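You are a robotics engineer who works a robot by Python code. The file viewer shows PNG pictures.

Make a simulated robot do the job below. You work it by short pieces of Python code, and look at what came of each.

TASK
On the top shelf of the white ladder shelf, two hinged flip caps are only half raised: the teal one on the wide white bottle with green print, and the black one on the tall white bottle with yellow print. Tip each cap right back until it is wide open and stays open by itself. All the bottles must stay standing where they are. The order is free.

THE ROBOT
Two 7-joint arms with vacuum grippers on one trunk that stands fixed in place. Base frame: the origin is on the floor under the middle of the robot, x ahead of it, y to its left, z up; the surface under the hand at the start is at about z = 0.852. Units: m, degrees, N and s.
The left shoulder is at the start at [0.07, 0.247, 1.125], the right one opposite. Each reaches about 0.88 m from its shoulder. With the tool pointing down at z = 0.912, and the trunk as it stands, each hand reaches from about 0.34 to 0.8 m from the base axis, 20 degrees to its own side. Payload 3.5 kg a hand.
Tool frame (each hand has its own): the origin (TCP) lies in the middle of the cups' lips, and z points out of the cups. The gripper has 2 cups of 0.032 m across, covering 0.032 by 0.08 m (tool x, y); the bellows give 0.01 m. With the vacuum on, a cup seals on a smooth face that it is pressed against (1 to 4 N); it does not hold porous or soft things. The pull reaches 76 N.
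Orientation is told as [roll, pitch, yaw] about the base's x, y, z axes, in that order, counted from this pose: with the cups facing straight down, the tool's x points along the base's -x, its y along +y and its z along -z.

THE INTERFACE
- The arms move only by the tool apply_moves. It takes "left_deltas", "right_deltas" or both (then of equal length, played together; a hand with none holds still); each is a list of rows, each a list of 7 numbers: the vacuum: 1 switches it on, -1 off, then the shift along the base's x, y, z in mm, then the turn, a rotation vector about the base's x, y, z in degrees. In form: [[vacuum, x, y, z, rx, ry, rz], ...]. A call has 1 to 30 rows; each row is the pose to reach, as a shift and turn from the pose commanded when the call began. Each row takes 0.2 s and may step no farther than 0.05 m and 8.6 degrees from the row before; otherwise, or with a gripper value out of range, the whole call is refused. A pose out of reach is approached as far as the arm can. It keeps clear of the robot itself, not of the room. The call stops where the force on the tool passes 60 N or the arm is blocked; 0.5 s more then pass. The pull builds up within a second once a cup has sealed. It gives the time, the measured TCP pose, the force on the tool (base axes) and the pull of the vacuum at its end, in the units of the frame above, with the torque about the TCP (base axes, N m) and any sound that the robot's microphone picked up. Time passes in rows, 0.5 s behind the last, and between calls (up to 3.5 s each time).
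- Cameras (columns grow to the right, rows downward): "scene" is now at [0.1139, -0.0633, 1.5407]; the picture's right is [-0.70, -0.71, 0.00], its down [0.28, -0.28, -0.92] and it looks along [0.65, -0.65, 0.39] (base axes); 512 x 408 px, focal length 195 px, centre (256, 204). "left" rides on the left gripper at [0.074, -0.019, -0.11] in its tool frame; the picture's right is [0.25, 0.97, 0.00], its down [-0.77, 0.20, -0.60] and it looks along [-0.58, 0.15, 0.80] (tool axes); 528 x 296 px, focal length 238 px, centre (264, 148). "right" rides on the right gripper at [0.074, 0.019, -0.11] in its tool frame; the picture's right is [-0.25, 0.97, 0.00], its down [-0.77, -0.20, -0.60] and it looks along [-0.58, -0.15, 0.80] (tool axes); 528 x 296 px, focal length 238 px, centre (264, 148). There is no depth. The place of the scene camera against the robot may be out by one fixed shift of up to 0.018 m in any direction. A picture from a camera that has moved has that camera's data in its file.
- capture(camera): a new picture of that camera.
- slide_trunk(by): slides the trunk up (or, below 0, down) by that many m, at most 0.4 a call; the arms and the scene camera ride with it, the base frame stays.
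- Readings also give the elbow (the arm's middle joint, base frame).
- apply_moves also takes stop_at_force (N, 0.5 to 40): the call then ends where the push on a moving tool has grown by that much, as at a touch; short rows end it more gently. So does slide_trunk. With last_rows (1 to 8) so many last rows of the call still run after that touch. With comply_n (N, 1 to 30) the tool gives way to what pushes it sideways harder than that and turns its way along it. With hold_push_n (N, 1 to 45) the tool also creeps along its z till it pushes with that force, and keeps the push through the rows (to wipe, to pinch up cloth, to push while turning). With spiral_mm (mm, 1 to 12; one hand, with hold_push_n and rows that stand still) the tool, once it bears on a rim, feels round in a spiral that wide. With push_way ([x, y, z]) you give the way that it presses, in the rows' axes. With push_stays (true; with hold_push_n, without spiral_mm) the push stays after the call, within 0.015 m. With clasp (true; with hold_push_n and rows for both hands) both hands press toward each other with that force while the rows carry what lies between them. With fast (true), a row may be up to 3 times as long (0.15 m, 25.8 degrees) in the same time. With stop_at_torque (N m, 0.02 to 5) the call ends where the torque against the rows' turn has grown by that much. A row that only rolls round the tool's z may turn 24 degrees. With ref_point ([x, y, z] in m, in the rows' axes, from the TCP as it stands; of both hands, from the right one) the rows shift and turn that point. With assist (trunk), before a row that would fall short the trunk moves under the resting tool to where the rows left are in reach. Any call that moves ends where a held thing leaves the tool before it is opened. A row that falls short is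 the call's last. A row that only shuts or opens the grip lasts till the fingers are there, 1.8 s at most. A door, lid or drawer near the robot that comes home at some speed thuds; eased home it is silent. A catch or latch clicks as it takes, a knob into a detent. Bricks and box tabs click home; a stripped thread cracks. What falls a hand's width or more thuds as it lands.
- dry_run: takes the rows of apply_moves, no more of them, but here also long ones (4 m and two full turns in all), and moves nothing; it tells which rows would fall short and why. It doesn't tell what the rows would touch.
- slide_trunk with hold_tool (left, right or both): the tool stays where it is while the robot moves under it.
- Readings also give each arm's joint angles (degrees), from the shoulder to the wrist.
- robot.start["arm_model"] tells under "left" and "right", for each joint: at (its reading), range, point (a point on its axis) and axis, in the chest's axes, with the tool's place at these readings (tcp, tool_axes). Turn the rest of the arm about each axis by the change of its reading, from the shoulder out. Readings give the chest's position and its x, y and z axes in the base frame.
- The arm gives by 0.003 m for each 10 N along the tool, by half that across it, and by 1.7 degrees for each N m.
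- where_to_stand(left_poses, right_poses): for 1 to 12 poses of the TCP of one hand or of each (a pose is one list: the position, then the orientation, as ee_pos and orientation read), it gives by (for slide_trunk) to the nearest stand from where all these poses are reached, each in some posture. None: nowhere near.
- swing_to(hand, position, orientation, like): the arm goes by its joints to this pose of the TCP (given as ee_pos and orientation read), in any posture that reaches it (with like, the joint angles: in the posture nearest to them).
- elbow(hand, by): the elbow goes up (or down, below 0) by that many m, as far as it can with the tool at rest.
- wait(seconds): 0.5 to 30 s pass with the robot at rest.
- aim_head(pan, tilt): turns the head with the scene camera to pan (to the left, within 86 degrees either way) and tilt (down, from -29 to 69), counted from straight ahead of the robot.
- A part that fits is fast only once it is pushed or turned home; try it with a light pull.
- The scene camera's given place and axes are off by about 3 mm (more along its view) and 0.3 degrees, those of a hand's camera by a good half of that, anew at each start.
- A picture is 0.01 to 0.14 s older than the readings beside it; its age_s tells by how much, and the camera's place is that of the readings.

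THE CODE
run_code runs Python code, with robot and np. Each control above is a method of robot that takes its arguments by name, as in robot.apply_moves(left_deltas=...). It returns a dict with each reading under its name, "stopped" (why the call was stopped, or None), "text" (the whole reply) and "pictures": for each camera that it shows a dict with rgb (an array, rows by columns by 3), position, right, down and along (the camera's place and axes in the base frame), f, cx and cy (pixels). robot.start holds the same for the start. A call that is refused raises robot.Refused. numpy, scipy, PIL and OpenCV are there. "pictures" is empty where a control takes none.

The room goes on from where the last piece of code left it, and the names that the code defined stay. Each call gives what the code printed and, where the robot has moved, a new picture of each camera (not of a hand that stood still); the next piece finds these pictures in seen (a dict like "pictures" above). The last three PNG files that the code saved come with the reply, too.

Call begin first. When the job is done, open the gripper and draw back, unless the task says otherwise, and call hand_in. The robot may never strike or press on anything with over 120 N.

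Request:
begin()

```text
The code runs in /workdir/runs/start0.
clock: 0.0
left_ee_pos: [0.5563, 0.2465, 1.3085]
left_orientation: [0.0, -0.1, 0.0]
left_wrist_force: [-0.3, -0.2, 0.0]
left_torque: [0.03, 0.0, 0.0]
left_pull: 0.0
left_joint angles: [157.4, -3.7, 1.6, 63.0, 33.8, -95.1, -30.7]
left_elbow: [0.2343, 0.222, 1.4412]
right_ee_pos: [0.5549, -0.2473, 1.3099]
right_orientation: [0.0, -0.1, 0.0]
right_wrist_force: [0.5, 0.1, 0.7]
right_torque: [-0.02, 0.0, -0.02]
right_pull: 0.0
right_joint angles: [156.1, 5.1, -0.9, 61.0, -41.9, -96.4, 38.8]
right_elbow: [0.241, -0.2802, 1.4381]
trunk travel left (down, up): [-0.621, 0.219]
chest position: [0.0004, -0.0004, 1.1252]
chest axes: [[1.0, 0.0, -0.0002], [0.0, 1.0, 0.0], [0.0002, 0.0, 1.0]]
head pan, tilt: [-44.8, -23.0]
at 0 s; pictures: scene, right, left
```

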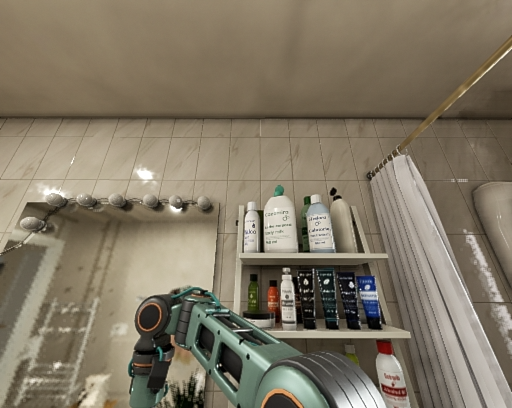

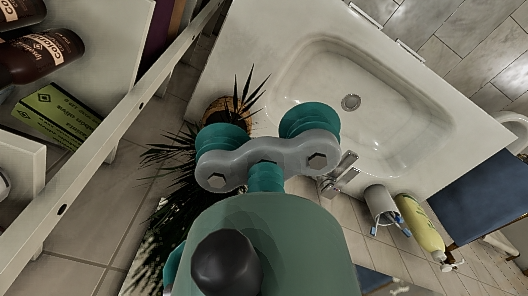

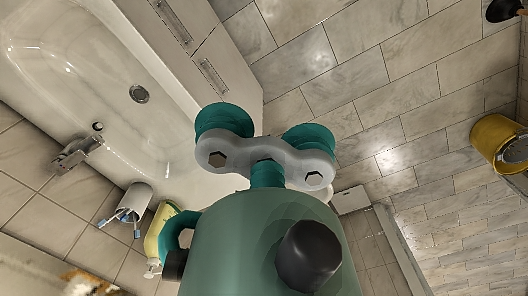

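```python
import json
from PIL import Image
s=robot.start
for k,v in s.items():
    if k not in('pictures','text'): print(k, v)
for k,p in s['pictures'].items():
    print(k,{a:b for a,b in p.items() if a!='rgb'})
im=Image.fromarray(s['pictures']['scene']['rgb'])
im.crop((216,165,406,345)).resize((1140,1080),Image.BICUBIC).save('z.png')
```

```text
stopped None
clock 0.0
left_ee_pos [0.5563, 0.2465, 1.3085]
left_orientation [0.0, -0.1, 0.0]
left_wrist_force [-0.3, -0.2, 0.0]
left_torque [0.03, 0.0, 0.0]
left_pull 0.0
left_joint angles [157.4, -3.7, 1.6, 63.0, 33.8, -95.1, -30.7]
left_elbow [0.2343, 0.222, 1.4412]
right_ee_pos [0.5549, -0.2473, 1.3099]
right_orientation [0.0, -0.1, 0.0]
right_wrist_force [0.5, 0.1, 0.7]
right_torque [-0.02, 0.0, -0.02]
right_pull 0.0
right_joint angles [156.1, 5.1, -0.9, 61.0, -41.9, -96.4, 38.8]
right_elbow [0.241, -0.2802, 1.4381]
trunk travel left (down, up) [-0.621, 0.219]
chest position [0.0004, -0.0004, 1.1252]
chest axes [[1.0, 0.0, -0.0002], [0.0, 1.0, 0.0], [0.0002, 0.0, 1.0]]
head pan, tilt [-44.8, -23.0]
arm_model {'left': {'at': [157.37, -3.72, 1.65, 63.03, 33.76, -95.06, -30.7], 'range': [[-66.0, 170.0], [-23.0, 147.0], [-147.0, 147.0], [2.0, 144.0], [-84.0, 84.0], [-115.0, 115.0], [-172.0, 172.0]], 'point': [[0.0698, 0.1742, 0.0001], [0.0698, 0.2467, 0.0001], [0.111, 0.2398, 0.0988], [0.2356, 0.2227, 0.3171], [0.4882, 0.2072, 0.3669], [0.5548, 0.2467, 0.3738], [0.5548, 0.2467, 0.3188]], 'axis': [[0.0, -1.0, 0.0], [-0.923, 0.0, 0.3847], [-0.3839, 0.0648, -0.9211], [0.0515, 0.9975, 0.0487], [-0.076, -0.0448, 0.9961], [0.5106, -0.8598, 0.0003], [-0.0001, 0.0003, 1.0]], 'slides': [False, False, False, False, False, False, False], 'tcp': [0.5548, 0.2467, 0.1838], 'tool_axes': [[-1.0, 0.0, -0.0001], [0.0, 1.0, -0.0003], [0.0001,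 -0.0003, -1.0]]}, 'right': {'at': [156.08, 5.06, -0.91, 61.04, -41.86, -96.44, 38.81], 'range': [[-66.0, 170.0], [-23.0, 147.0], [-147.0, 147.0], [2.0, 144.0], [-84.0, 84.0], [-115.0, 115.0], [-172.0, 172.0]], 'point': [[0.0698, -0.1742, 0.0001], [0.0698, -0.2467, 0.0001], [0.1131, -0.2561, 0.0977], [0.2425, -0.2787, 0.3127], [0.4944, -0.2953, 0.3654], [0.5546, -0.2469, 0.3742], [0.5547, -0.247, 0.3192]], 'axis': [[0.0, -1.0, 0.0], [0.9141, 0.0, -0.4054], [0.4038, -0.0882, 0.9106], [0.0502, 0.996, 0.0742], [0.0889, 0.0696, -0.9936], [0.6264, -0.7795, 0.0015], [0.0015, -0.0008, -1.0]], 'slides': [False, False, False, False, False, False, False], 'tcp': [0.5549, -0.2471, 0.1842], 'tool_axes': [[-1.0, 0.0004, -0.0015], [0.0004, 1.0, -0.0008], [0.0015, -0.0008, -1.0]]}}
scene {'position': array([ 0.1139, -0.0633,  1.5407]), 'right': array([-7.050e-01, -7.092e-01,  1.000e-04]), 'down': array([ 0.2766, -0.275 , -0.9208]), 'along': array([ 0.6531, -0.6491,  0.3901]), 'f': 194.8, 'cx': 256.0, 'cy': 204.0, 'age_s': 0.043}
right {'position': array([ 0.4817, -0.228 ,  1.4181]), 'right': array([ 2.532e-01,  9.674e-01, -8.000e-04]), 'down': array([ 0.7693, -0.2009,  0.6065]), 'along': array([ 0.5866, -0.1542, -0.7951]), 'f': 238.5, 'cx': 264.0, 'cy': 148.0, 'age_s': 0.025}
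left {'position': array([0.4817, 0.2265, 1.4183]), 'right': array([-2.524e-01,  9.676e-01, -4.000e-04]), 'down': array([0.7713, 0.2014, 0.6038]), 'along': array([ 0.5844,  0.1521, -0.7971]), 'f': 238.5, 'cx': 264.0, 'cy': 148.0, 'age_s': 0.026}
at 0 s; pictures: z.png
```

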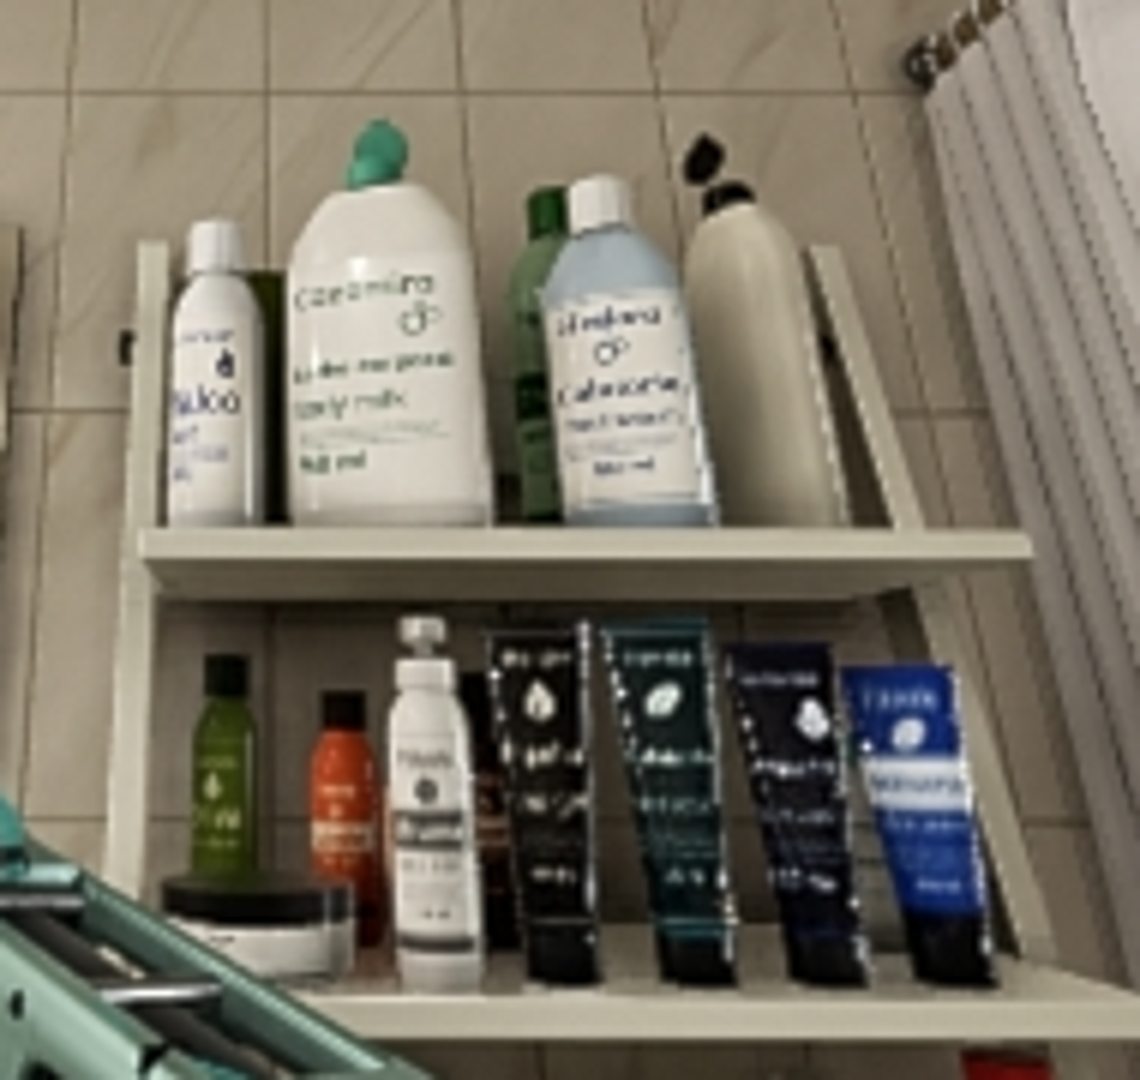

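```python
from scipy.spatial.transform import Rotation as Rot
import cv2
def ray(p,c,r):
    d=p['along']+p['right']*(c-p['cx'])/p['f']+p['down']*(r-p['cy'])/p['f']
    return np.array(p['position']),d/np.linalg.norm(d)
def proj(p,X):
    d=np.array(X)-p['position']; z=d@p['along']
    return np.array([p['cx']+p['f']*(d@p['right'])/z,p['cy']+p['f']*(d@p['down'])/z])
def tri(obs):
    A=np.zeros((3,3));b=np.zeros(3)
    for p,c,r in obs:
        o,d=ray(p,c,r);M=np.eye(3)-np.outer(d,d);A+=M;b+=M@o
    X=np.linalg.solve(A,b)
    return X,[np.round(proj(p,X)-[c,r],1) for p,c,r in obs]
def onz(p,c,r,z):
    o,d=ray(p,c,r);return o+d*(z-o[2])/d[2]
def zoom(p,box,name,k=6,grid=10):
    from PIL import ImageDraw
    im=Image.fromarray(p['rgb']).crop(box)
    im=im.resize((im.width*k,im.height*k),Image.BICUBIC)
    d=ImageDraw.Draw(im)
    if grid:
        for x in range((box[0]//grid+1)*grid,box[2],grid):
            d.line([( (x-box[0])*k,0),((x-box[0])*k,8)],fill=(255,0,0)); d.text(((x-box[0])*k+2,8),str(x),fill=(255,0,0))
        for y in range((box[1]//grid+1)*grid,box[3],grid):
            d.line([(0,(y-box[1])*k),(8,(y-box[1])*k)],fill=(255,0,0)); d.text((10,(y-box[1])*k-4),str(y),fill=(255,0,0))
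    im.save(name)
U=np.array([1,-1,0])/2**.5; V=np.array([-1,-1,0])/2**.5; Z=np.array([0,0,1.])
def w(X): return np.round([X@U,X@V,X[2]],4)
def b(u,v,z): return u*U+v*V+z*Z
S0=robot.start['pictures']
ims=[]
for pan,tilt in [(-45,25),(10,10),(-85,5)]:
    r=robot.aim_head(pan=pan,tilt=tilt)
    p=robot.capture(camera='scene')['pictures']['scene']; ims.append(p); print(p['position'],p['along'])
Image.fromarray(np.hstack([p['rgb'] for p in ims])).save('a.png')
robot.aim_head(pan=-50,tilt=-15)
print(w(onz(S0['right'],225,112,0.852)),w(onz(S0['right'],178,135,0.852)),w(onz(S0['right'],230,8,0.852)))
```

```text
[ 0.1269 -0.0768  1.4525] [ 0.6404 -0.6408 -0.4233]
[0.1593 0.0192 1.4812] [ 0.9695  0.1712 -0.1753]
[ 0.0598 -0.1094  1.4911] [ 0.0868 -0.9925 -0.0863]
[ 0.8229 -0.2458  0.852 ] [ 0.959  -0.1607  0.852 ] [ 0.5968 -0.1532  0.852 ]
at 7 s; pictures: scene, a.png
```

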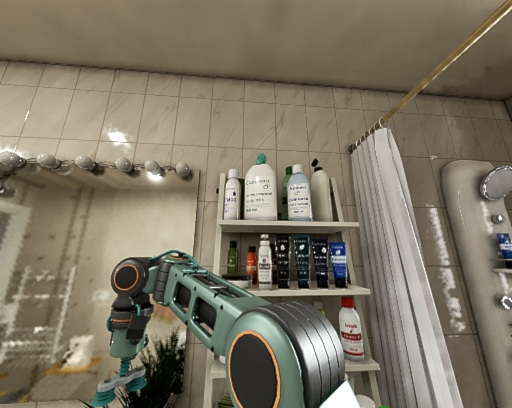

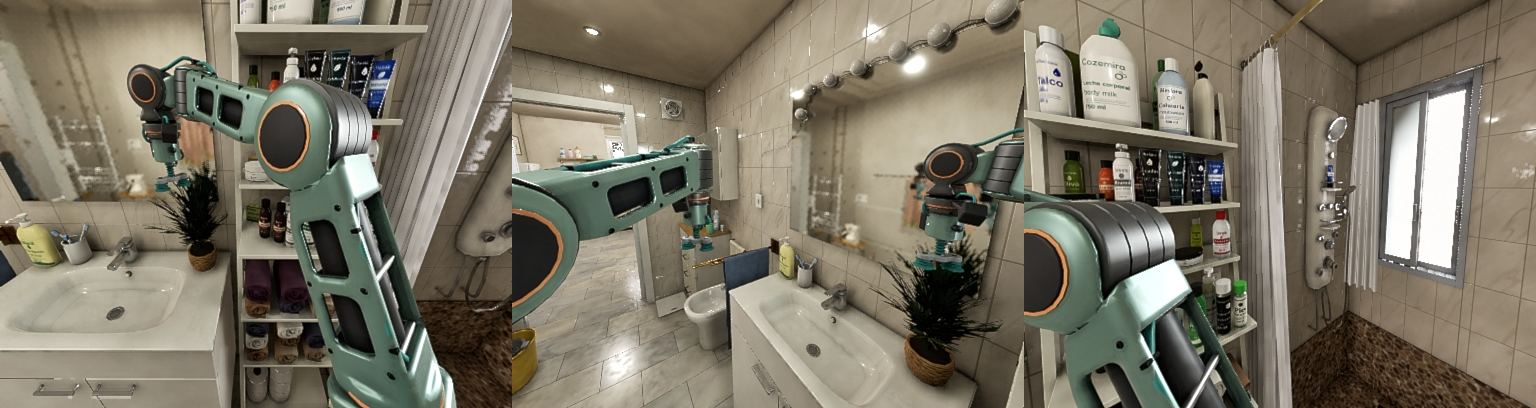

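```python
P_low=seen['scene']
r=robot.slide_trunk(by=0.21,stop_at_force=10); print(r['text'])
robot.aim_head(pan=-55,tilt=-10)
P_hi=robot.capture(camera='scene')['pictures']['scene']
zoom(P_low,(205,140,385,300),'a.png',6)
zoom(P_hi,(180,150,360,310),'b.png',6)
```

```text
clock: 20.6
left_ee_pos: [0.5538, 0.2479, 1.518]
left_orientation: [0.0, -0.1, 0.0]
left_wrist_force: [-0.8, -0.4, 0.1]
left_torque: [-0.01, 0.0, 0.01]
left_pull: 0.1
left_joint angles: [157.4, -3.8, 1.5, 62.9, 33.3, -95.3, -30.4]
left_elbow: [0.2358, 0.2228, 1.6506]
right_ee_pos: [0.5547, -0.2471, 1.518]
right_orientation: [0.0, -0.1, 0.0]
right_wrist_force: [0.2, 0.0, -0.1]
right_torque: [0.0, -0.02, 0.02]
right_pull: 0.0
right_joint angles: [156.0, 5.1, -0.7, 60.8, -41.4, -96.7, 38.5]
right_elbow: [0.2411, -0.2785, 1.6461]
trunk travel left (down, up): [-0.831, 0.009]
chest position: [-0.0004, 0.0004, 1.3344]
chest axes: [[1.0, 0.0, 0.0], [0.0, 1.0, 0.0], [0.0, 0.0, 1.0]]
head pan, tilt: [-50.0, -15.0]
at 22 s; pictures: scene, right, left, a.png, b.png
```

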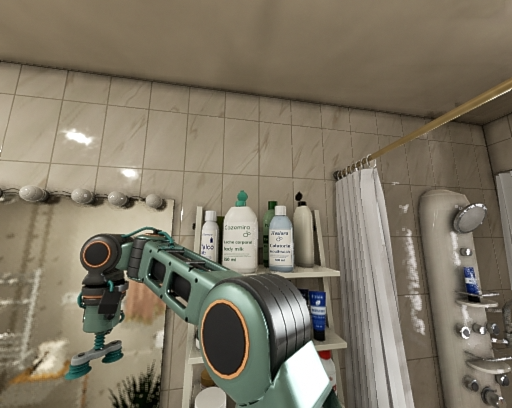

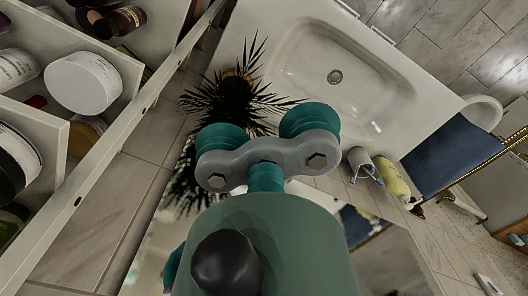

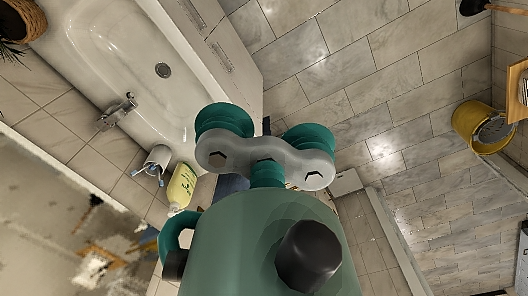

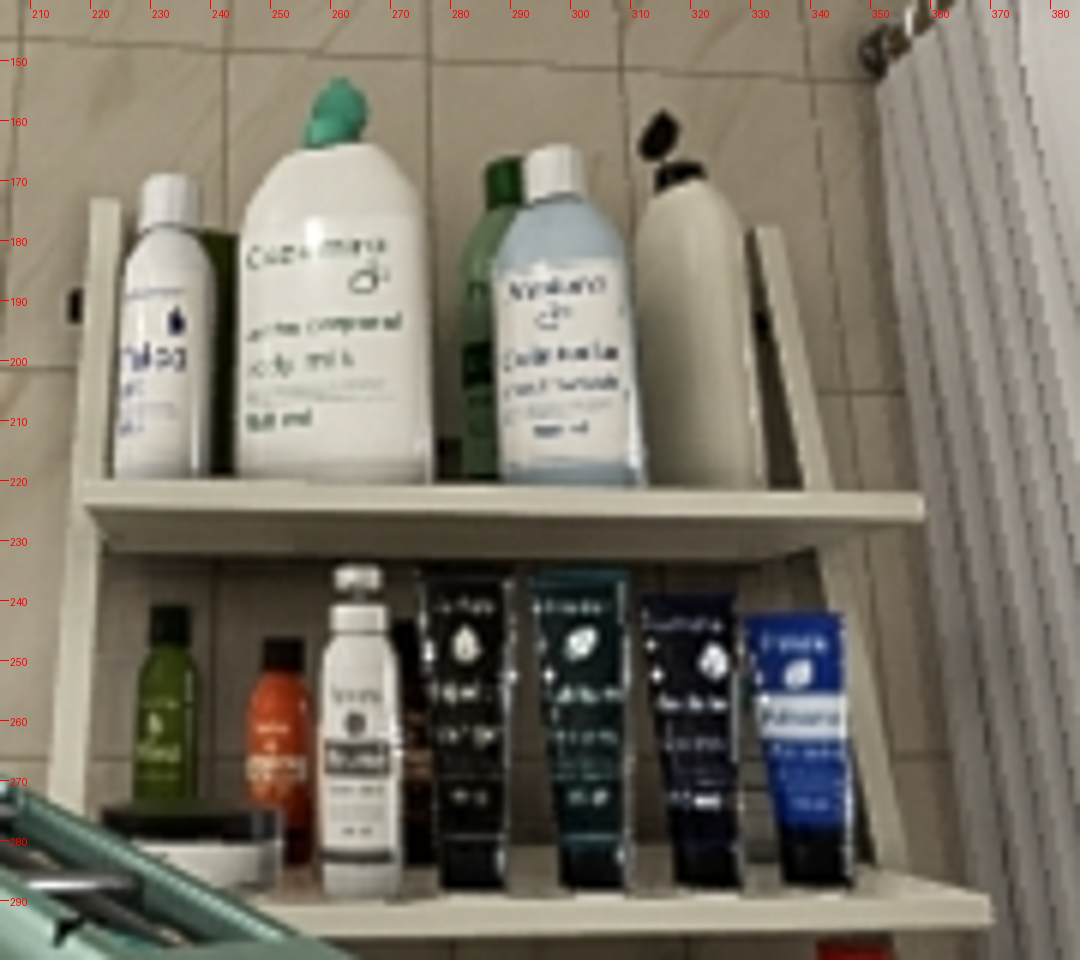

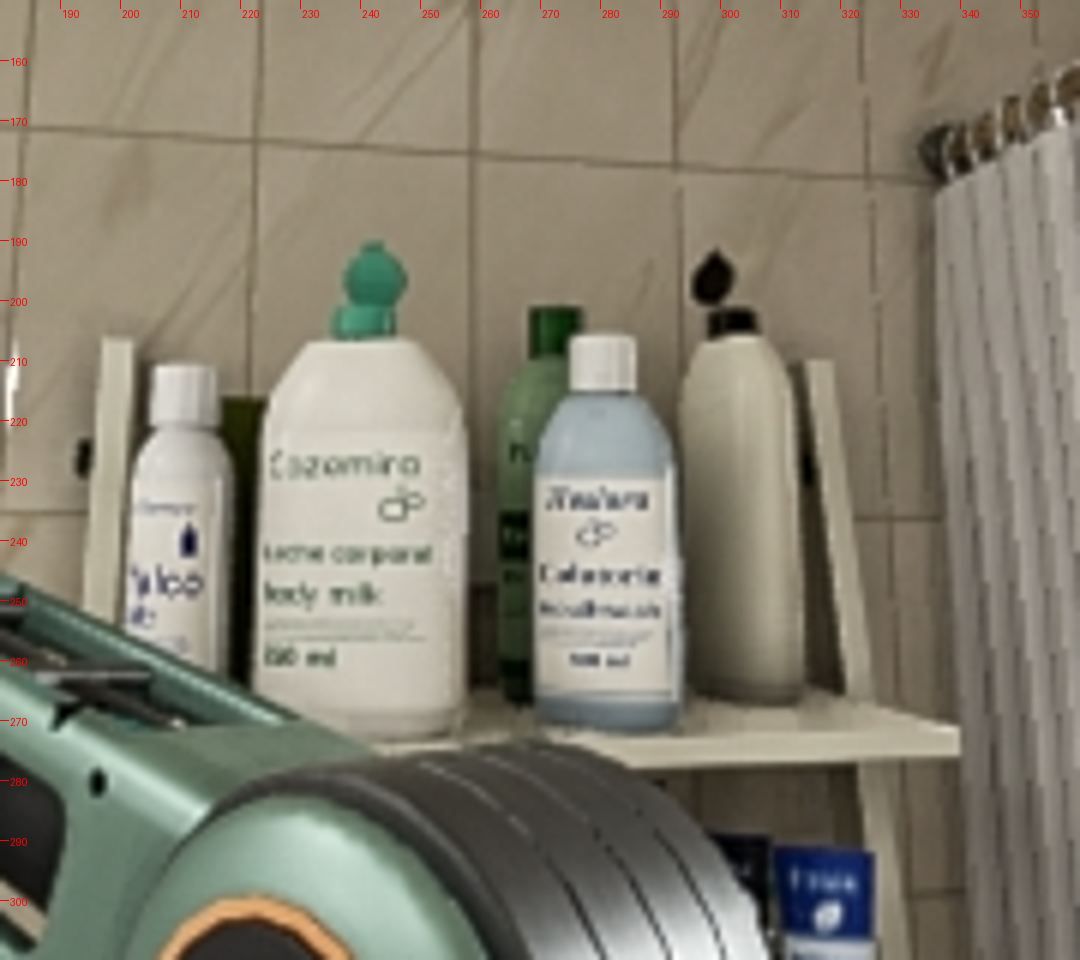

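```python
def L(x,y): return (P_low,205+x/6,140+y/6)
def H(x,y): return (P_hi,180+x/6,150+y/6)
for n,a,c in [('teal tip',(341,78),(374,240)),('black tip',(663,110),(717,249)),('shelf R corner',(922,494),(959,729)),('post L top',(105,199),(118,338)),('post R top',(766,228),(820,361)),('white cap talc',(168,175),(184,365)),('mouthwash cap',(555,146),(603,335)),('green cap',(510,158),(556,308)),('tile',(430,64),(474,153)),('black base',(680,163),(732,309)),('rod',(873,60),(938,152))]:
    X,e=tri([L(*a),H(*c)]);print(n,w(X),X.round(3),e)
print(w(P_hi['position']))
```

```text
teal tip [0.7517 0.047  1.8823] [ 0.498 -0.565  1.882] [array([-0.2, -0. ]), array([0.2, 0. ])]
black tip [0.8031 0.2655 1.8989] [ 0.38  -0.756  1.899] [array([-0.1,  0. ]), array([ 0.1, -0. ])]
shelf R corner [0.6981 0.3398 1.6284] [ 0.253 -0.734  1.628] [array([-0.1,  0. ]), array([0.1, 0. ])]
post L top [ 0.841  -0.0955  1.8387] [ 0.662 -0.527  1.839] [array([0.1, 0. ]), array([-0.1, -0. ])]
post R top [0.8457 0.351  1.8368] [ 0.35  -0.846  1.837] [array([ 0.2, -0. ]), array([-0.2, -0. ])]
white cap talc [ 0.739  -0.0514  1.8097] [ 0.559 -0.486  1.81 ] [array([0.1, 0. ]), array([-0.1, -0. ])]
mouthwash cap [0.7225 0.1654 1.8287] [ 0.394 -0.628  1.829] [array([-0.1,  0. ]), array([ 0.1, -0. ])]
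green cap [0.7963 0.1599 1.8568] [ 0.45  -0.676  1.857] [array([-0.1,  0. ]), array([ 0.1, -0. ])]
tile [0.9096 0.1333 1.9879] [ 0.549 -0.737  1.988] [array([-0.2,  0. ]), array([ 0.2, -0. ])]
black base [0.8027 0.2736 1.8612] [ 0.374 -0.761  1.861] [array([-0.1,  0. ]), array([ 0.1, -0. ])]
rod [0.906  0.486  2.0077] [ 0.297 -0.984  2.008] [array([ 0.4, -0.1]), array([-0.5,  0. ])]
[ 0.1361 -0.0177  1.7277]
at 22 s; pictures: none, as the robot has not moved
```

```python
from scipy.optimize import least_squares
AM=robot.start['arm_model']
CH=np.array([-0.0004,0.0004,1.3344])
def fk(q,hand='right',ch=None):
    ch=CH if ch is None else ch
    m=AM[hand];R=np.eye(3);t=np.zeros(3);pts=[]
    for i in range(7):
        p=np.array(m['point'][i]);a=np.array(m['axis'][i]);a=a/np.linalg.norm(a)
        pts.append(R@p+t+ch)
        Ri=Rot.from_rotvec(a*np.radians(q[i]-m['at'][i])).as_matrix()
        t=t+R@(p-Ri@p);R=R@Ri
    return R@np.array(m['tcp'])+t+ch,R@np.array(m['tool_axes']).T,np.array(pts)
R0=np.diag([-1.,1,-1])
def ori2R(o): return Rot.from_euler('xyz',o,degrees=True).as_matrix()@R0
def R2ori(R): return Rot.from_matrix(R@R0.T).as_euler('xyz',degrees=True)
def mkR(z,xhint):
    z=np.array(z,float);z/=np.linalg.norm(z);x=np.array(xhint,float);x=x-z*(x@z);x/=np.linalg.norm(x)
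    return np.array([x,np.cross(z,x),z]).T
def dirw(az,el): # az from U toward V
    az,el=np.radians([az,el]);return np.cos(el)*(np.cos(az)*U+np.sin(az)*V)+np.sin(el)*Z
def ik(P,R,q0,hand='right',reg=0.002):
    rg=np.array(AM[hand]['range'])
    def f(q):
        p,r,_=fk(q,hand)
        return np.r_[(p-P)*100,Rot.from_matrix(r@R.T).as_rotvec()*20,reg*(q-q0)]
    s=least_squares(f,np.clip(q0,rg[:,0]+2.1,rg[:,1]-2.1),bounds=(rg[:,0]+2,rg[:,1]-2))
    return s.x,np.linalg.norm(s.fun[:6])
def iks(P,R,n=25,hand='right'):
    rg=np.array(AM[hand]['range']);out=[];rs=np.random.RandomState(0)
    for i in range(n):
        q,e=ik(P,R,rs.uniform(rg[:,0],rg[:,1]),hand,reg=0.0005)
        if e<0.1: out.append(q)
    return out
p,R,pts=fk(r['right_joint angles']);print(p,R2ori(R),pts[3])
for xh,nm in [(Z,'cam up'),(V,'cam right'),(-V,'cam left')]:
    print(nm)
    for q in iks(b(0.62,0.06,1.89),mkR(dirw(0,15),xh),14):
        _,_,pts=fk(q);print(q.round(0),'elbow',w(pts[3]),'wrist',w(pts[5]))
```

```text
[ 0.55484958 -0.24662397  1.51937612] [-0.05713072 -0.02769894 -0.01330334] [ 0.24253296 -0.2784347   1.6468466 ]
cam up
[128.  38. 136.  82. -37.  97. -19.] elbow [0.5211 0.1133 1.5338] wrist [0.4365 0.06   1.8408]
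[  -4.  143. -109.   71.   82.   41.  123.] elbow [0.3825 0.2403 1.6344] wrist [0.4365 0.06   1.8409]
[133.  35. 126.  74. -71.  98. -47.] elbow [0.5016 0.1054 1.5596] wrist [0.4365 0.06   1.8408]
[ 144.  -21. -129.   77.  -60.   13. -125.] elbow [ 0.2812 -0.0819  1.6215] wrist [0.4365 0.0599 1.8408]
[-47. 145. -54.  75. -70.  98. -46.] elbow [0.5028 0.1062 1.5582] wrist [0.4365 0.06   1.8408]
[   1.  145. -121.   72.   78.   34.  127.] elbow [0.3585 0.2487 1.6427] wrist [0.4365 0.06   1.8409]
[ 144.  -21. -129.   77.  -60.   13. -125.] elbow [ 0.2812 -0.0819  1.6215] wrist [0.4365 0.0599 1.8408]
cam right
[125.  38. 144.  84. -13.  96.  89.] elbow [0.5274 0.1118 1.5239] wrist [0.4365 0.06   1.8408]
[  -1.  144. -116.   71.   80.   37. -145.] elbow [0.3684 0.2458 1.6393] wrist [0.4365 0.06   1.8409]
[129.  37. 133.  81. -46.  97.  64.] elbow [0.5175 0.1126 1.539 ] wrist [0.4365 0.06   1.8408]
[135.  33. 124.  71. -82.  98.  33.] elbow [0.4925 0.099  1.5698] wrist [0.4365 0.06   1.8408]
[ 144.  -21. -129.   77.  -60.   13.  -35.] elbow [ 0.2812 -0.0819  1.6215] wrist [0.4365 0.0599 1.8408]
[-47. 145. -54.  75. -70.  98.  44.] elbow [0.5028 0.1062 1.5582] wrist [0.4365 0.06   1.8408]
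cam left
[125.  38. 145.  84. -10.  96. -89.] elbow [0.5278 0.1114 1.5233] wrist [0.4365 0.0601 1.8408]
[   0.  144. -118.   72.   79.   36.   36.] elbow [0.3645 0.2471 1.6406] wrist [0.4365 0.06   1.8409]
[ -49.  143.  -50.   78.  -56.   97. -124.] elbow [0.5118 0.1108 1.5468] wrist [0.4365 0.06   1.8408]
[125.  38. 145.  84. -10.  96. -89.] elbow [0.5277 0.1114 1.5234] wrist [0.4365 0.0601 1.8408]
[ 135.   33.  124.   71.  -82.   98. -147.] elbow [0.4926 0.099  1.5698] wrist [0.4365 0.06   1.8408]
at 22 s; pictures: none, as the robot has not moved
```

```python
qc=np.array(r['right_joint angles'])
def pathcheck(q0,q1,n=11):
    for t in np.linspace(0,1,n):
        p,R,pts=fk(q0+(q1-q0)*t);print(round(t,1),'elb',w(pts[3]),'wr',w(pts[5]),'tcp',w(p))
P1=b(0.50,-0.05,1.80);R1=mkR(dirw(0,20),Z)
q1,e=ik(P1,R1,np.array([110,30,130,100,-20,90,0.]));print(q1.round(0),e)
pathcheck(qc,q1)
for P,az,el in [((0.75,0.047,1.87),0,0),((0.78,0.047,1.87),0,0),((0.75,0.047,1.87),0,-20),((0.75,0.047,1.87),0,20),((0.80,0.265,1.89),0,0),((0.80,0.265,1.89),0,15),((0.80,0.265,1.89),0,30),((0.80,0.265,1.89),-30,15),((0.80,0.265,1.89),20,15)]:
    q,e=ik(b(*P),mkR(dirw(az,el),Z),np.array([125,38,140,60,-10,70,0.]));_,_,pts=fk(q)
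    print(P,az,el,q.round(0),round(e,2),'elb',w(pts[3]),'wr',w(pts[5]))
```

```text
[122.  38. 131. 111.  -0. 113.  27.] 1.1703733134680359
0.0 elb [0.3684 0.0254 1.6468] wr [ 0.5665 -0.218   1.7094] tcp [ 0.5667 -0.2179  1.5194]
0.1 elb [0.3898 0.0227 1.635 ] wr [ 0.5517 -0.2547  1.6682] tcp [ 0.5166 -0.3228  1.4944]
0.2 elb [0.4099 0.0219 1.6228] wr [ 0.5239 -0.2824  1.6391] tcp [ 0.4552 -0.4044  1.5106]
0.3 elb [0.4287 0.0232 1.6102] wr [ 0.4879 -0.2987  1.624 ] tcp [ 0.4009 -0.4552  1.5603]
0.4 elb [0.4465 0.0268 1.5973] wr [ 0.4488 -0.3018  1.6231] tcp [ 0.3659 -0.4726  1.6302]
0.5 elb [0.4636 0.0327 1.584 ] wr [ 0.4115 -0.2906  1.6344] tcp [ 0.3553 -0.4576  1.7054]
0.6 elb [0.48   0.041  1.5703] wr [ 0.3799 -0.2649  1.6545] tcp [ 0.3679 -0.4132  1.7727]
0.7 elb [0.4956 0.0516 1.5559] wr [ 0.3561 -0.2256  1.6788] tcp [ 0.398  -0.344   1.8213]
0.8 elb [0.5102 0.0645 1.5407] wr [ 0.3407 -0.1743  1.7025] tcp [ 0.4372 -0.2557  1.8444]
0.9 elb [0.5238 0.0796 1.5247] wr [ 0.3327 -0.1134  1.7209] tcp [ 0.4762 -0.1551  1.8384]
1.0 elb [0.5359 0.0966 1.5077] wr [ 0.3301 -0.0462  1.7304] tcp [ 0.5056 -0.0505  1.8031]
(0.75, 0.047, 1.87) 0 0 [128.  30. 145.  54. -28.  86. -16.] 0.25 elb [0.507  0.0751 1.5479] wr [0.5594 0.0445 1.8705]
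(0.78, 0.047, 1.87) 0 0 [130.  34. 145.  49.  12.  81.  20.] 0.0 elb [0.5078 0.1049 1.5517] wr [0.59  0.047 1.87 ]
(0.75, 0.047, 1.87) 0 -20 [149.  19. 141.  10.  -0.  85.   6.] 0.35 elb [0.4026 0.0849 1.6424] wr [0.5694 0.0476 1.9307]
(0.75, 0.047, 1.87) 0 20 [118.  45. 145.  73.   9.  72.  24.] 0.0 elb [0.5494 0.135  1.4831] wr [0.5715 0.047  1.805 ]
(0.8, 0.265, 1.89) 0 0 [155.  39. 145.  18.  10.  65.  -4.] 0.0 elb [0.4428 0.2024 1.6072] wr [0.61   0.265  1.8899]
(0.8, 0.265, 1.89) 0 15 [142.  52. 145.  44.  30.  57.  20.] 0.0 elb [0.5011 0.227  1.5369] wr [0.6165 0.265  1.8408]
(0.8, 0.265, 1.89) 0 30 [132.  59. 145.  56.  26.  42.  26.] 0.0 elb [0.5257 0.2449 1.4853] wr [0.6355 0.265  1.795 ]
(0.8, 0.265, 1.89) -30 15 [166.  46. 145.   4.  48.  38.  15.] 2.13 elb [0.4226 0.2715 1.5941] wr [0.629  0.3394 1.8224]
(0.8, 0.265, 1.89) 20 15 [134.  49. 137.  50. -11.  62.  -5.] 0.0 elb [0.52   0.1909 1.5246] wr [0.6275 0.2023 1.8408]
at 22 s; pictures: none, as the robot has not moved
```

```python
P1=b(0.57,0.0,1.89);R1=mkR(dirw(0,22),Z)
q1,e=ik(P1,R1,np.array([125,36,138,85,-10,90,0.]));print(q1.round(0),e,R2ori(R1))
pathcheck(qc,q1,6)
try:
    r=robot.swing_to(hand='right',position=P1.tolist(),orientation=R2ori(R1).tolist(),like=q1.tolist());print(r['text'])
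except robot.Refused as ex: print('refused',ex)
```

```text
[127.  38. 133.  91. -14.  97.   9.] 0.0003371157688728436 [180.  68. -45.]
0.0 elb [0.3684 0.0254 1.6468] wr [ 0.5665 -0.218   1.7094] tcp [ 0.5667 -0.2179  1.5194]
0.2 elb [0.4056 0.0255 1.6268] wr [ 0.5214 -0.2735  1.6711] tcp [ 0.4551 -0.3978  1.5436]
0.4 elb [0.4386 0.0335 1.6061] wr [ 0.4593 -0.2839  1.6818] tcp [ 0.366  -0.4482  1.7019]
0.6 elb [0.4693 0.0502 1.5843] wr [ 0.4096 -0.2397  1.7296] tcp [ 0.3822 -0.3598  1.8742]
0.8 elb [0.4977 0.0755 1.5598] wr [ 0.3887 -0.1412  1.7862] tcp [ 0.4782 -0.187   1.9475]
1.0 elb [0.5228 0.1083 1.5309] wr [3.9380e-01 1.0000e-04 1.8188e+00] tcp [0.57 0.   1.89]
refused it found no way there; nothing moved
at 22 s; pictures: scene
```

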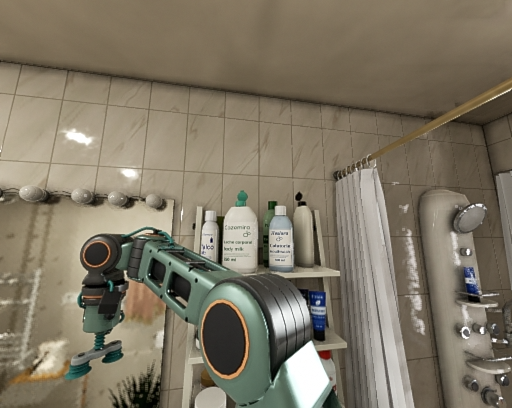

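```python
def swingq(q,hand='right'):
    p,R,_=fk(q,hand)
    return robot.swing_to(hand=hand,position=p.tolist(),orientation=R2ori(R).tolist(),like=[float(x) for x in q])
for t in (0.33,0.66,1.0):
    try:
        r=swingq(qc+(q1-qc)*t);print(t,r['stopped'],r['right_joint angles'],w(np.array(r['right_ee_pos'])),r['right_wrist_force'],r['chest position'])
    except robot.Refused as ex: print('refused',t,ex);break
```

```text
0.33 None [146.6, 15.4, 42.6, 70.2, -33.1, -33.0, 29.4] [ 0.388  -0.4487  1.6371] [0.0, -0.4, 0.1] [0.0011, 0.0004, 1.3341]
0.66 None [137.8, 26.7, 86.0, 80.8, -23.4, 31.7, 19.7] [ 0.4066 -0.3155  1.9108] [0.9, -0.6, 0.8] [0.0007, 0.0004, 1.3349]
1.0 None [127.2, 37.6, 132.7, 90.8, -13.1, 97.4, 9.2] [ 5.7110e-01 -8.0000e-04  1.8902e+00] [-0.1, -0.5, 0.5] [0.0003, -0.0003, 1.3346]
at 28 s; pictures: scene, right
```

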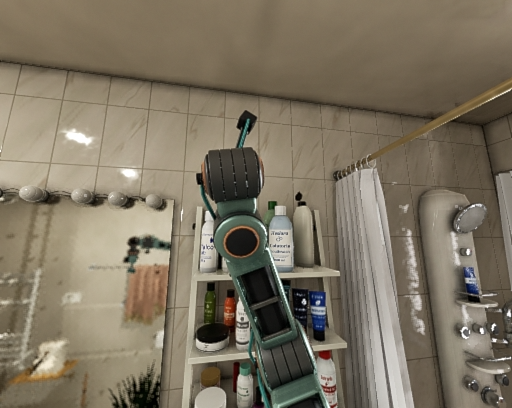

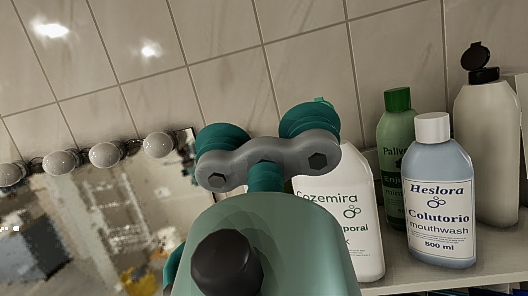

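```python
last={'r':r}
def cur():
    r=last['r'];return np.array(r['right_ee_pos']),ori2R(r['right_orientation'])
def rows_to(P,R,step=0.025,astep=5):
    p0,Rc=cur();d=np.array(P)-p0;rv=Rot.from_matrix(R@Rc.T).as_rotvec(degrees=True)
    n=int(max(1,np.ceil(np.linalg.norm(d)/step),np.ceil(np.linalg.norm(rv)/astep)))
    return [[-1]+list(map(float,d*1000*k/n))+list(map(float,rv*k/n)) for k in range(1,n+1)]
def rep(r):
    p=np.array(r['right_ee_pos']);R=ori2R(r['right_orientation'])
    print('stop',r['stopped'],'tcp',w(p),'z',w(R[:,2]),'F',r['right_wrist_force'],'q',r['right_joint angles'],'elb',w(np.array(r['right_elbow'])),'chz',r['chest position'][2])
    for l in r['text'].split('\n'):
        if 'sound' in l.lower() or 'short' in l.lower() or 'heard' in l.lower(): print('  >>',l)
def go(P,R=None,step=0.025,astep=5,quiet=False,**kw):
    R=cur()[1] if R is None else R
    rows=rows_to(P,R,step,astep);assert len(rows)<=30,len(rows)
    r=robot.apply_moves(right_deltas=rows,**kw);last['r']=r
    if not quiet: rep(r)
    return r
def dry(P,R):
    print(robot.dry_run(right_deltas=rows_to(P,R))['text'])
def snap(cam='right'): return robot.capture(camera=cam)['pictures'][cam]
def zat(p,X,name,h=50,k=8,grid=10):
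    c,r_=proj(p,X);c=int(c);r_=int(r_);zoom(p,(c-h,r_-h,c+h,r_+h),name,k,grid);return (c-h,r_-h)
TE=b(0.752,0.047,1.862);BK=b(0.803,0.268,1.878)
V0=seen['right']
go(b(0.64,0.0,1.84),mkR(dirw(5,22),Z),stop_at_force=8);T1=snap()
go(b(0.65,0.10,1.86),mkR(dirw(-10,15),Z),stop_at_force=8);T2=snap()
print(zat(T1,TE,'a.png'),zat(T2,TE,'b.png'))
Image.fromarray(T1['rgb']).save('c.png')
```

```text
stop None tcp [ 6.3960e-01 -1.0000e-04  1.8382e+00] z [0.923  0.0813 0.3762] F [0.5, 0.7, -0.2] q [122.1, 47.0, 124.6, 94.2, -15.8, 92.9, 15.2] elb [0.5475 0.1456 1.488 ] chz 1.3346
stop None tcp [0.6479 0.1011 1.8606] z [ 0.9538 -0.166   0.2503] F [-0.4, 0.7, 0.7] q [127.2, 34.7, 146.1, 77.3, -82.1, 98.5, -70.0] elb [0.518  0.0981 1.5404] chz 1.3363
(254, 29) (186, 53)
at 36 s; pictures: scene, right, a.png, b.png, c.png
```

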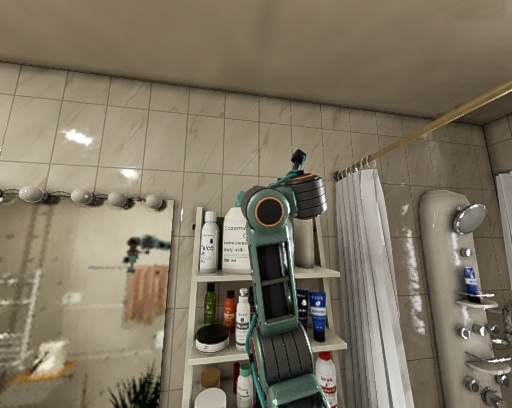

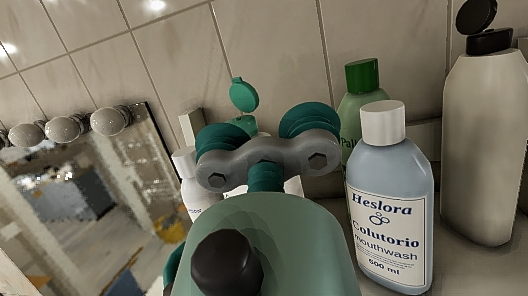

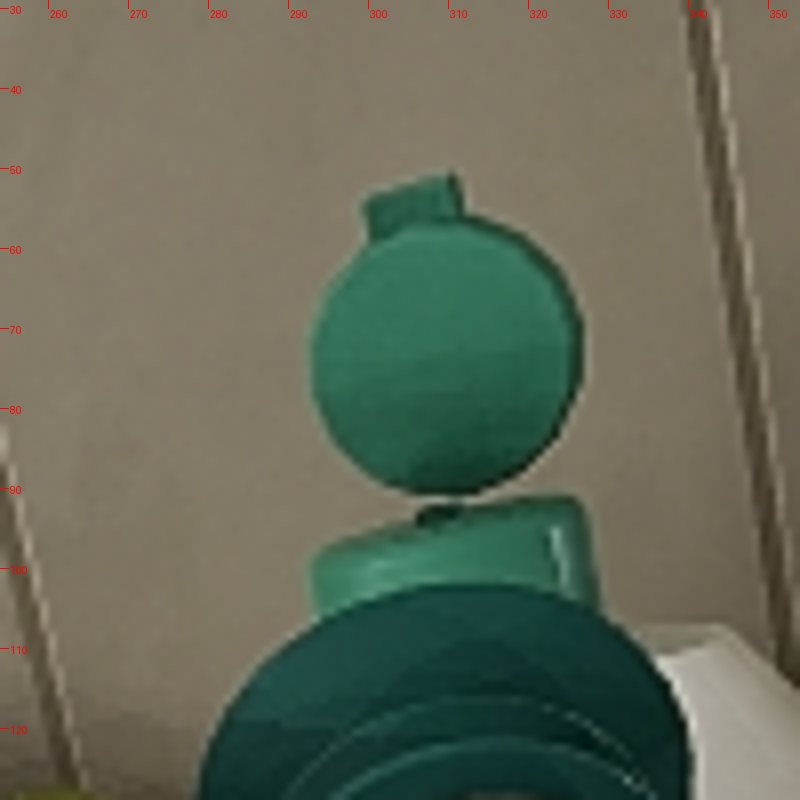

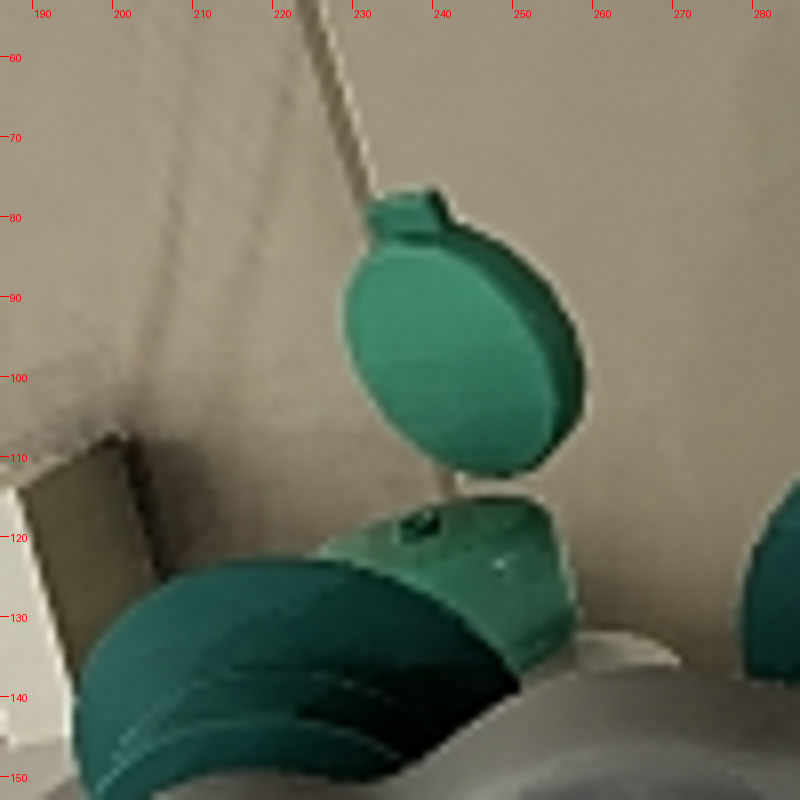

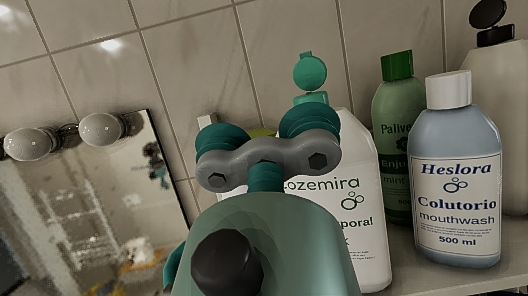

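```python
go(b(0.68,0.15,1.91),mkR(dirw(0,8),Z),stop_at_force=8);T3=snap()
print(zat(T3,TE,'a.png'),zat(T3,BK,'b.png'))
```

```text
stop None tcp [0.6483 0.1002 1.8608] z [ 0.9538 -0.166   0.2503] F [0.4, 0.5, 0.4] q [127.3, 34.5, 146.6, 77.0, -81.9, 98.2, -70.3] elb [0.5165 0.0977 1.5404] chz 1.3363
  >> right hand out of reach, approached as far as the arm can: row 1 (row 1: joint 3, 5 at its end (1 is at the shoulder); short by 0.02 m and 3.0 degrees)
(185, 54) (424, -25)
at 37 s; pictures: scene, a.png, b.png
```

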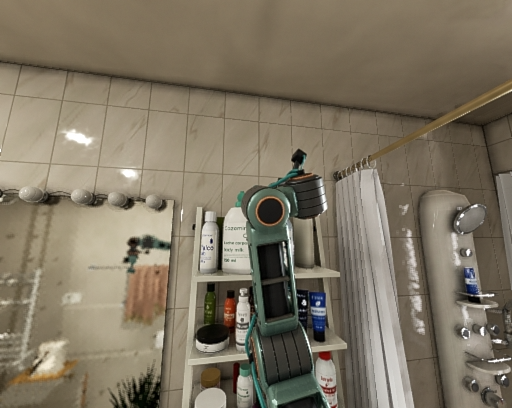

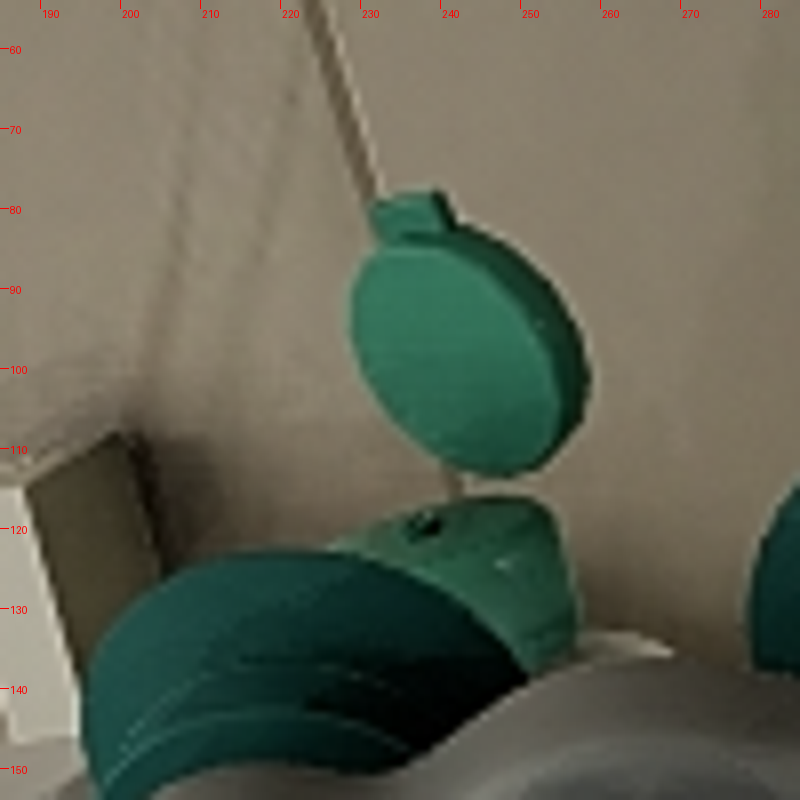

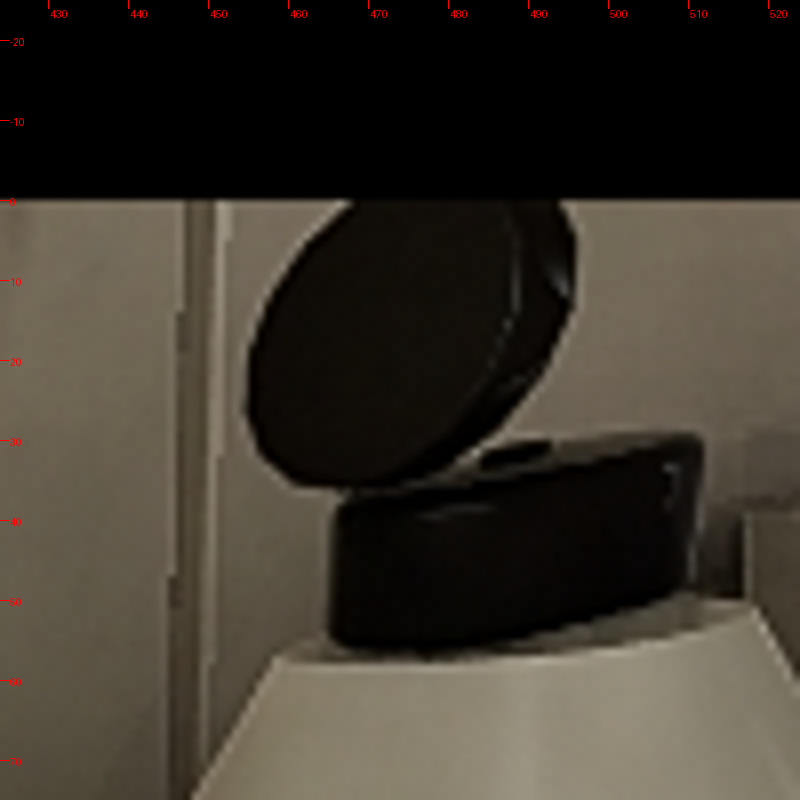

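```python
rows=[[-1,-130*k/8,-110*k/8,20*k/8,0,0,0] for k in range(1,9)]
print(robot.dry_run(left_deltas=rows)['text'])
r=robot.apply_moves(left_deltas=rows,stop_at_force=10);print(r['stopped'],r['left_ee_pos'],r['left_orientation'])
robot.aim_head(pan=22,tilt=20)
G=snap('scene')
LP=np.array(r['left_ee_pos'])
print(G['position'],np.linalg.norm(G['position']-LP))
c,rr=proj(G,LP+[0,0,0.08])
zoom(G,(int(c)-75,int(rr)-90,int(c)+75,int(rr)+75),'a.png',6)
for dz in (0,.02,.04,.06,.08,.1,.12,.14): print(dz,proj(G,LP+[0,0,dz]).round(1),proj(G,LP+[0,0.04,dz]).round(1),proj(G,LP+[0,-0.04,dz]).round(1))
last['r']=r
```

```text
every row is in reach
None [0.4273, 0.1359, 1.538] [0.0, -0.1, 0.0]
[0.1523 0.041  1.6721] 0.32033391952773277
0 [265.2 220.4] [243.1 216.7] [289.3 224.4]
0.02 [265.4 209. ] [242.8 205.8] [290.1 212.6]
0.04 [265.6 197.2] [242.6 194.3] [290.9 200.3]
0.06 [265.8 184.7] [242.3 182.4] [291.7 187.3]
0.08 [266.  171.7] [241.9 170. ] [292.6 173.7]
0.1 [266.3 158.1] [241.6 156.9] [293.5 159.4]
0.12 [266.5 143.8] [241.3 143.3] [294.5 144.3]
0.14 [266.8 128.8] [240.9 129. ] [295.5 128.5]
at 47 s; pictures: scene, left, a.png
```

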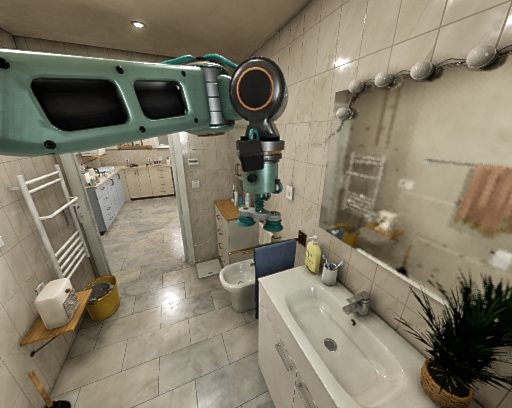

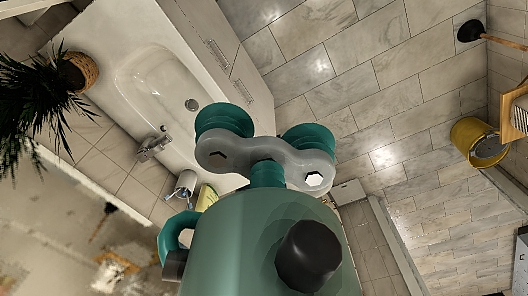

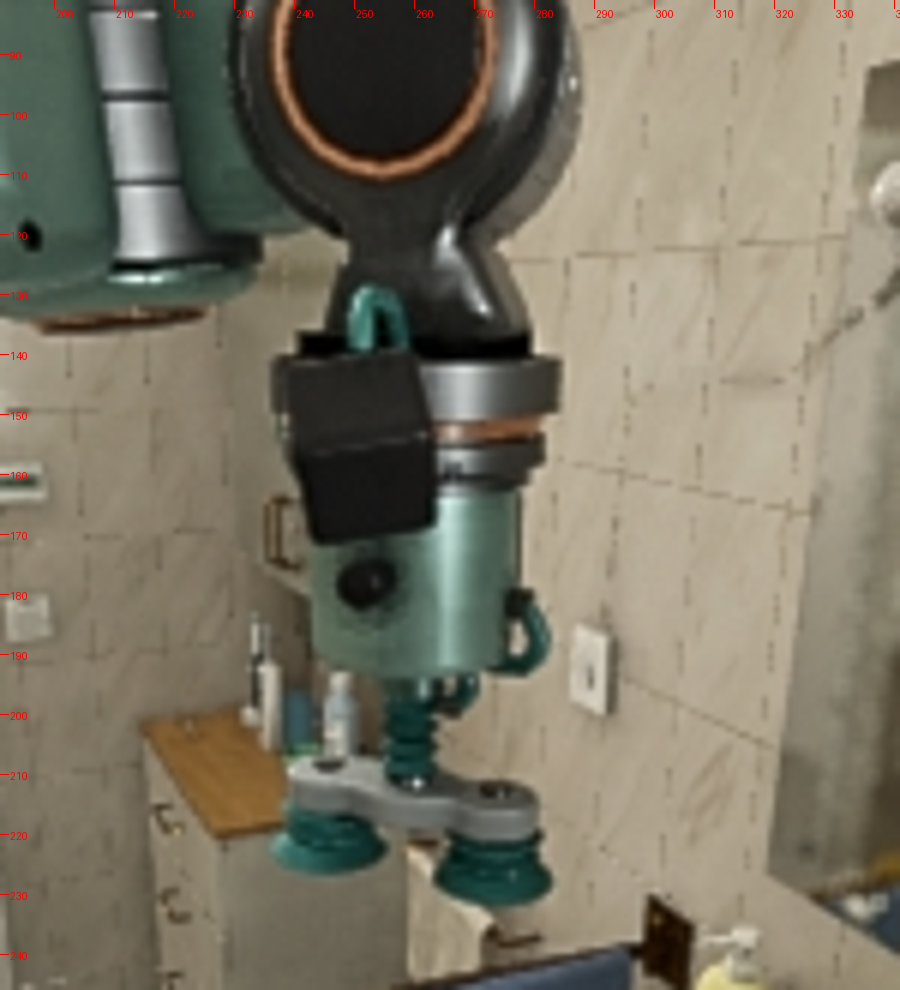

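```python
rows=[[-1,130*k/6,110*k/6,-20*k/6,0,0,0] for k in range(1,7)]
r=robot.apply_moves(left_deltas=rows);last['r']=r
robot.aim_head(pan=-55,tilt=-10)
RG=np.array(AM['right']['range'])
def ikm(P,R,q0):
    mid=RG.mean(1);half=(RG[:,1]-RG[:,0])/2
    def f(q):
        p,r_,_=fk(q)
        m=np.minimum(q-RG[:,0],RG[:,1]-q)
        return np.r_[(p-P)*1000,Rot.from_matrix(r_@R.T).as_rotvec()*200,0.02*np.maximum(0,25-m),0.0005*(q-q0)]
    s=least_squares(f,np.clip(q0,RG[:,0]+.6,RG[:,1]-.6),bounds=(RG[:,0]+.5,RG[:,1]-.5))
    return s.x,np.linalg.norm(s.fun[:6])
for P,az,el in [((0.72,0.03,1.885),20,0),((0.79,0.06,1.885),20,0),((0.79,0.06,1.885),20,-10),((0.72,0.03,1.885),20,10),((0.70,0.25,1.91),15,10),((0.70,0.33,1.91),15,15),((0.81,0.30,1.905),15,10),((0.81,0.23,1.905),15,10),((0.81,0.30,1.905),25,5),((0.81,0.23,1.905),25,5),((0.81,0.30,1.905),0,10)]:
    q,e=ikm(b(*P),mkR(dirw(az,el),-V),np.array([130,38,135,60,-10,70,-90.]));_,_,pts=fk(q)
    print(P,az,el,q.round(0),round(e,2),'elb',w(pts[3]),'wr',w(pts[5]))
```

```text
(0.72, 0.03, 1.885) 20 0 [137.  26. 114.  42. -36.  90. -97.] 0.0 elb [0.4725 0.0647 1.585 ] wr [ 0.5414 -0.0349  1.885 ]
(0.79, 0.06, 1.885) 20 0 [140.  27. 117.  27.  -7.  76. -72.] 0.0 elb [0.4641 0.0769 1.5957] wr [ 0.6114 -0.0049  1.885 ]
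(0.79, 0.06, 1.885) 20 -10 [145.  20. 119.  10.  -0.  75. -72.] 15.13 elb [0.4208 0.0609 1.6267] wr [6.055e-01 1.000e-03 1.900e+00]
(0.72, 0.03, 1.885) 20 10 [134.  36. 111.  58. -22.  88. -77.] 0.0 elb [0.5045 0.1087 1.5563] wr [ 0.5442 -0.0339  1.852 ]
(0.7, 0.25, 1.91) 15 10 [151.  50. 127.  57.  41.  78. -47.] 0.0 elb [0.4789 0.2346 1.5608] wr [0.5192 0.2016 1.877 ]
(0.7, 0.33, 1.91) 15 15 [154.  56. 128.  57.  35.  70. -57.] 0.0 elb [0.4792 0.27   1.5396] wr [0.5227 0.2826 1.8608]
(0.81, 0.3, 1.905) 15 10 [152.  45. 125.  27.  10.  55. -77.] 0.0 elb [0.4676 0.212  1.582 ] wr [0.6292 0.2516 1.872 ]
(0.81, 0.23, 1.905) 15 10 [146.  44. 123.  35.  11.  61. -68.] 0.0 elb [0.4848 0.1906 1.5709] wr [0.6292 0.1816 1.872 ]
(0.81, 0.3, 1.905) 25 5 [155.  36. 113.  10.  -0.  53. -78.] 4.06 elb [0.4369 0.1741 1.6182] wr [0.6365 0.22   1.8836]
(0.81, 0.23, 1.905) 25 5 [150.  34. 113.  17.  -2.  60. -73.] 0.02 elb [0.4513 0.1465 1.6103] wr [0.6384 0.1501 1.8884]
(0.81, 0.3, 1.905) 0 10 [158.  41. 145.  13.  11.  51. -97.] 0.04 elb [0.436  0.2225 1.6062] wr [0.6229 0.3    1.8719]
at 51 s; pictures: scene, left
```

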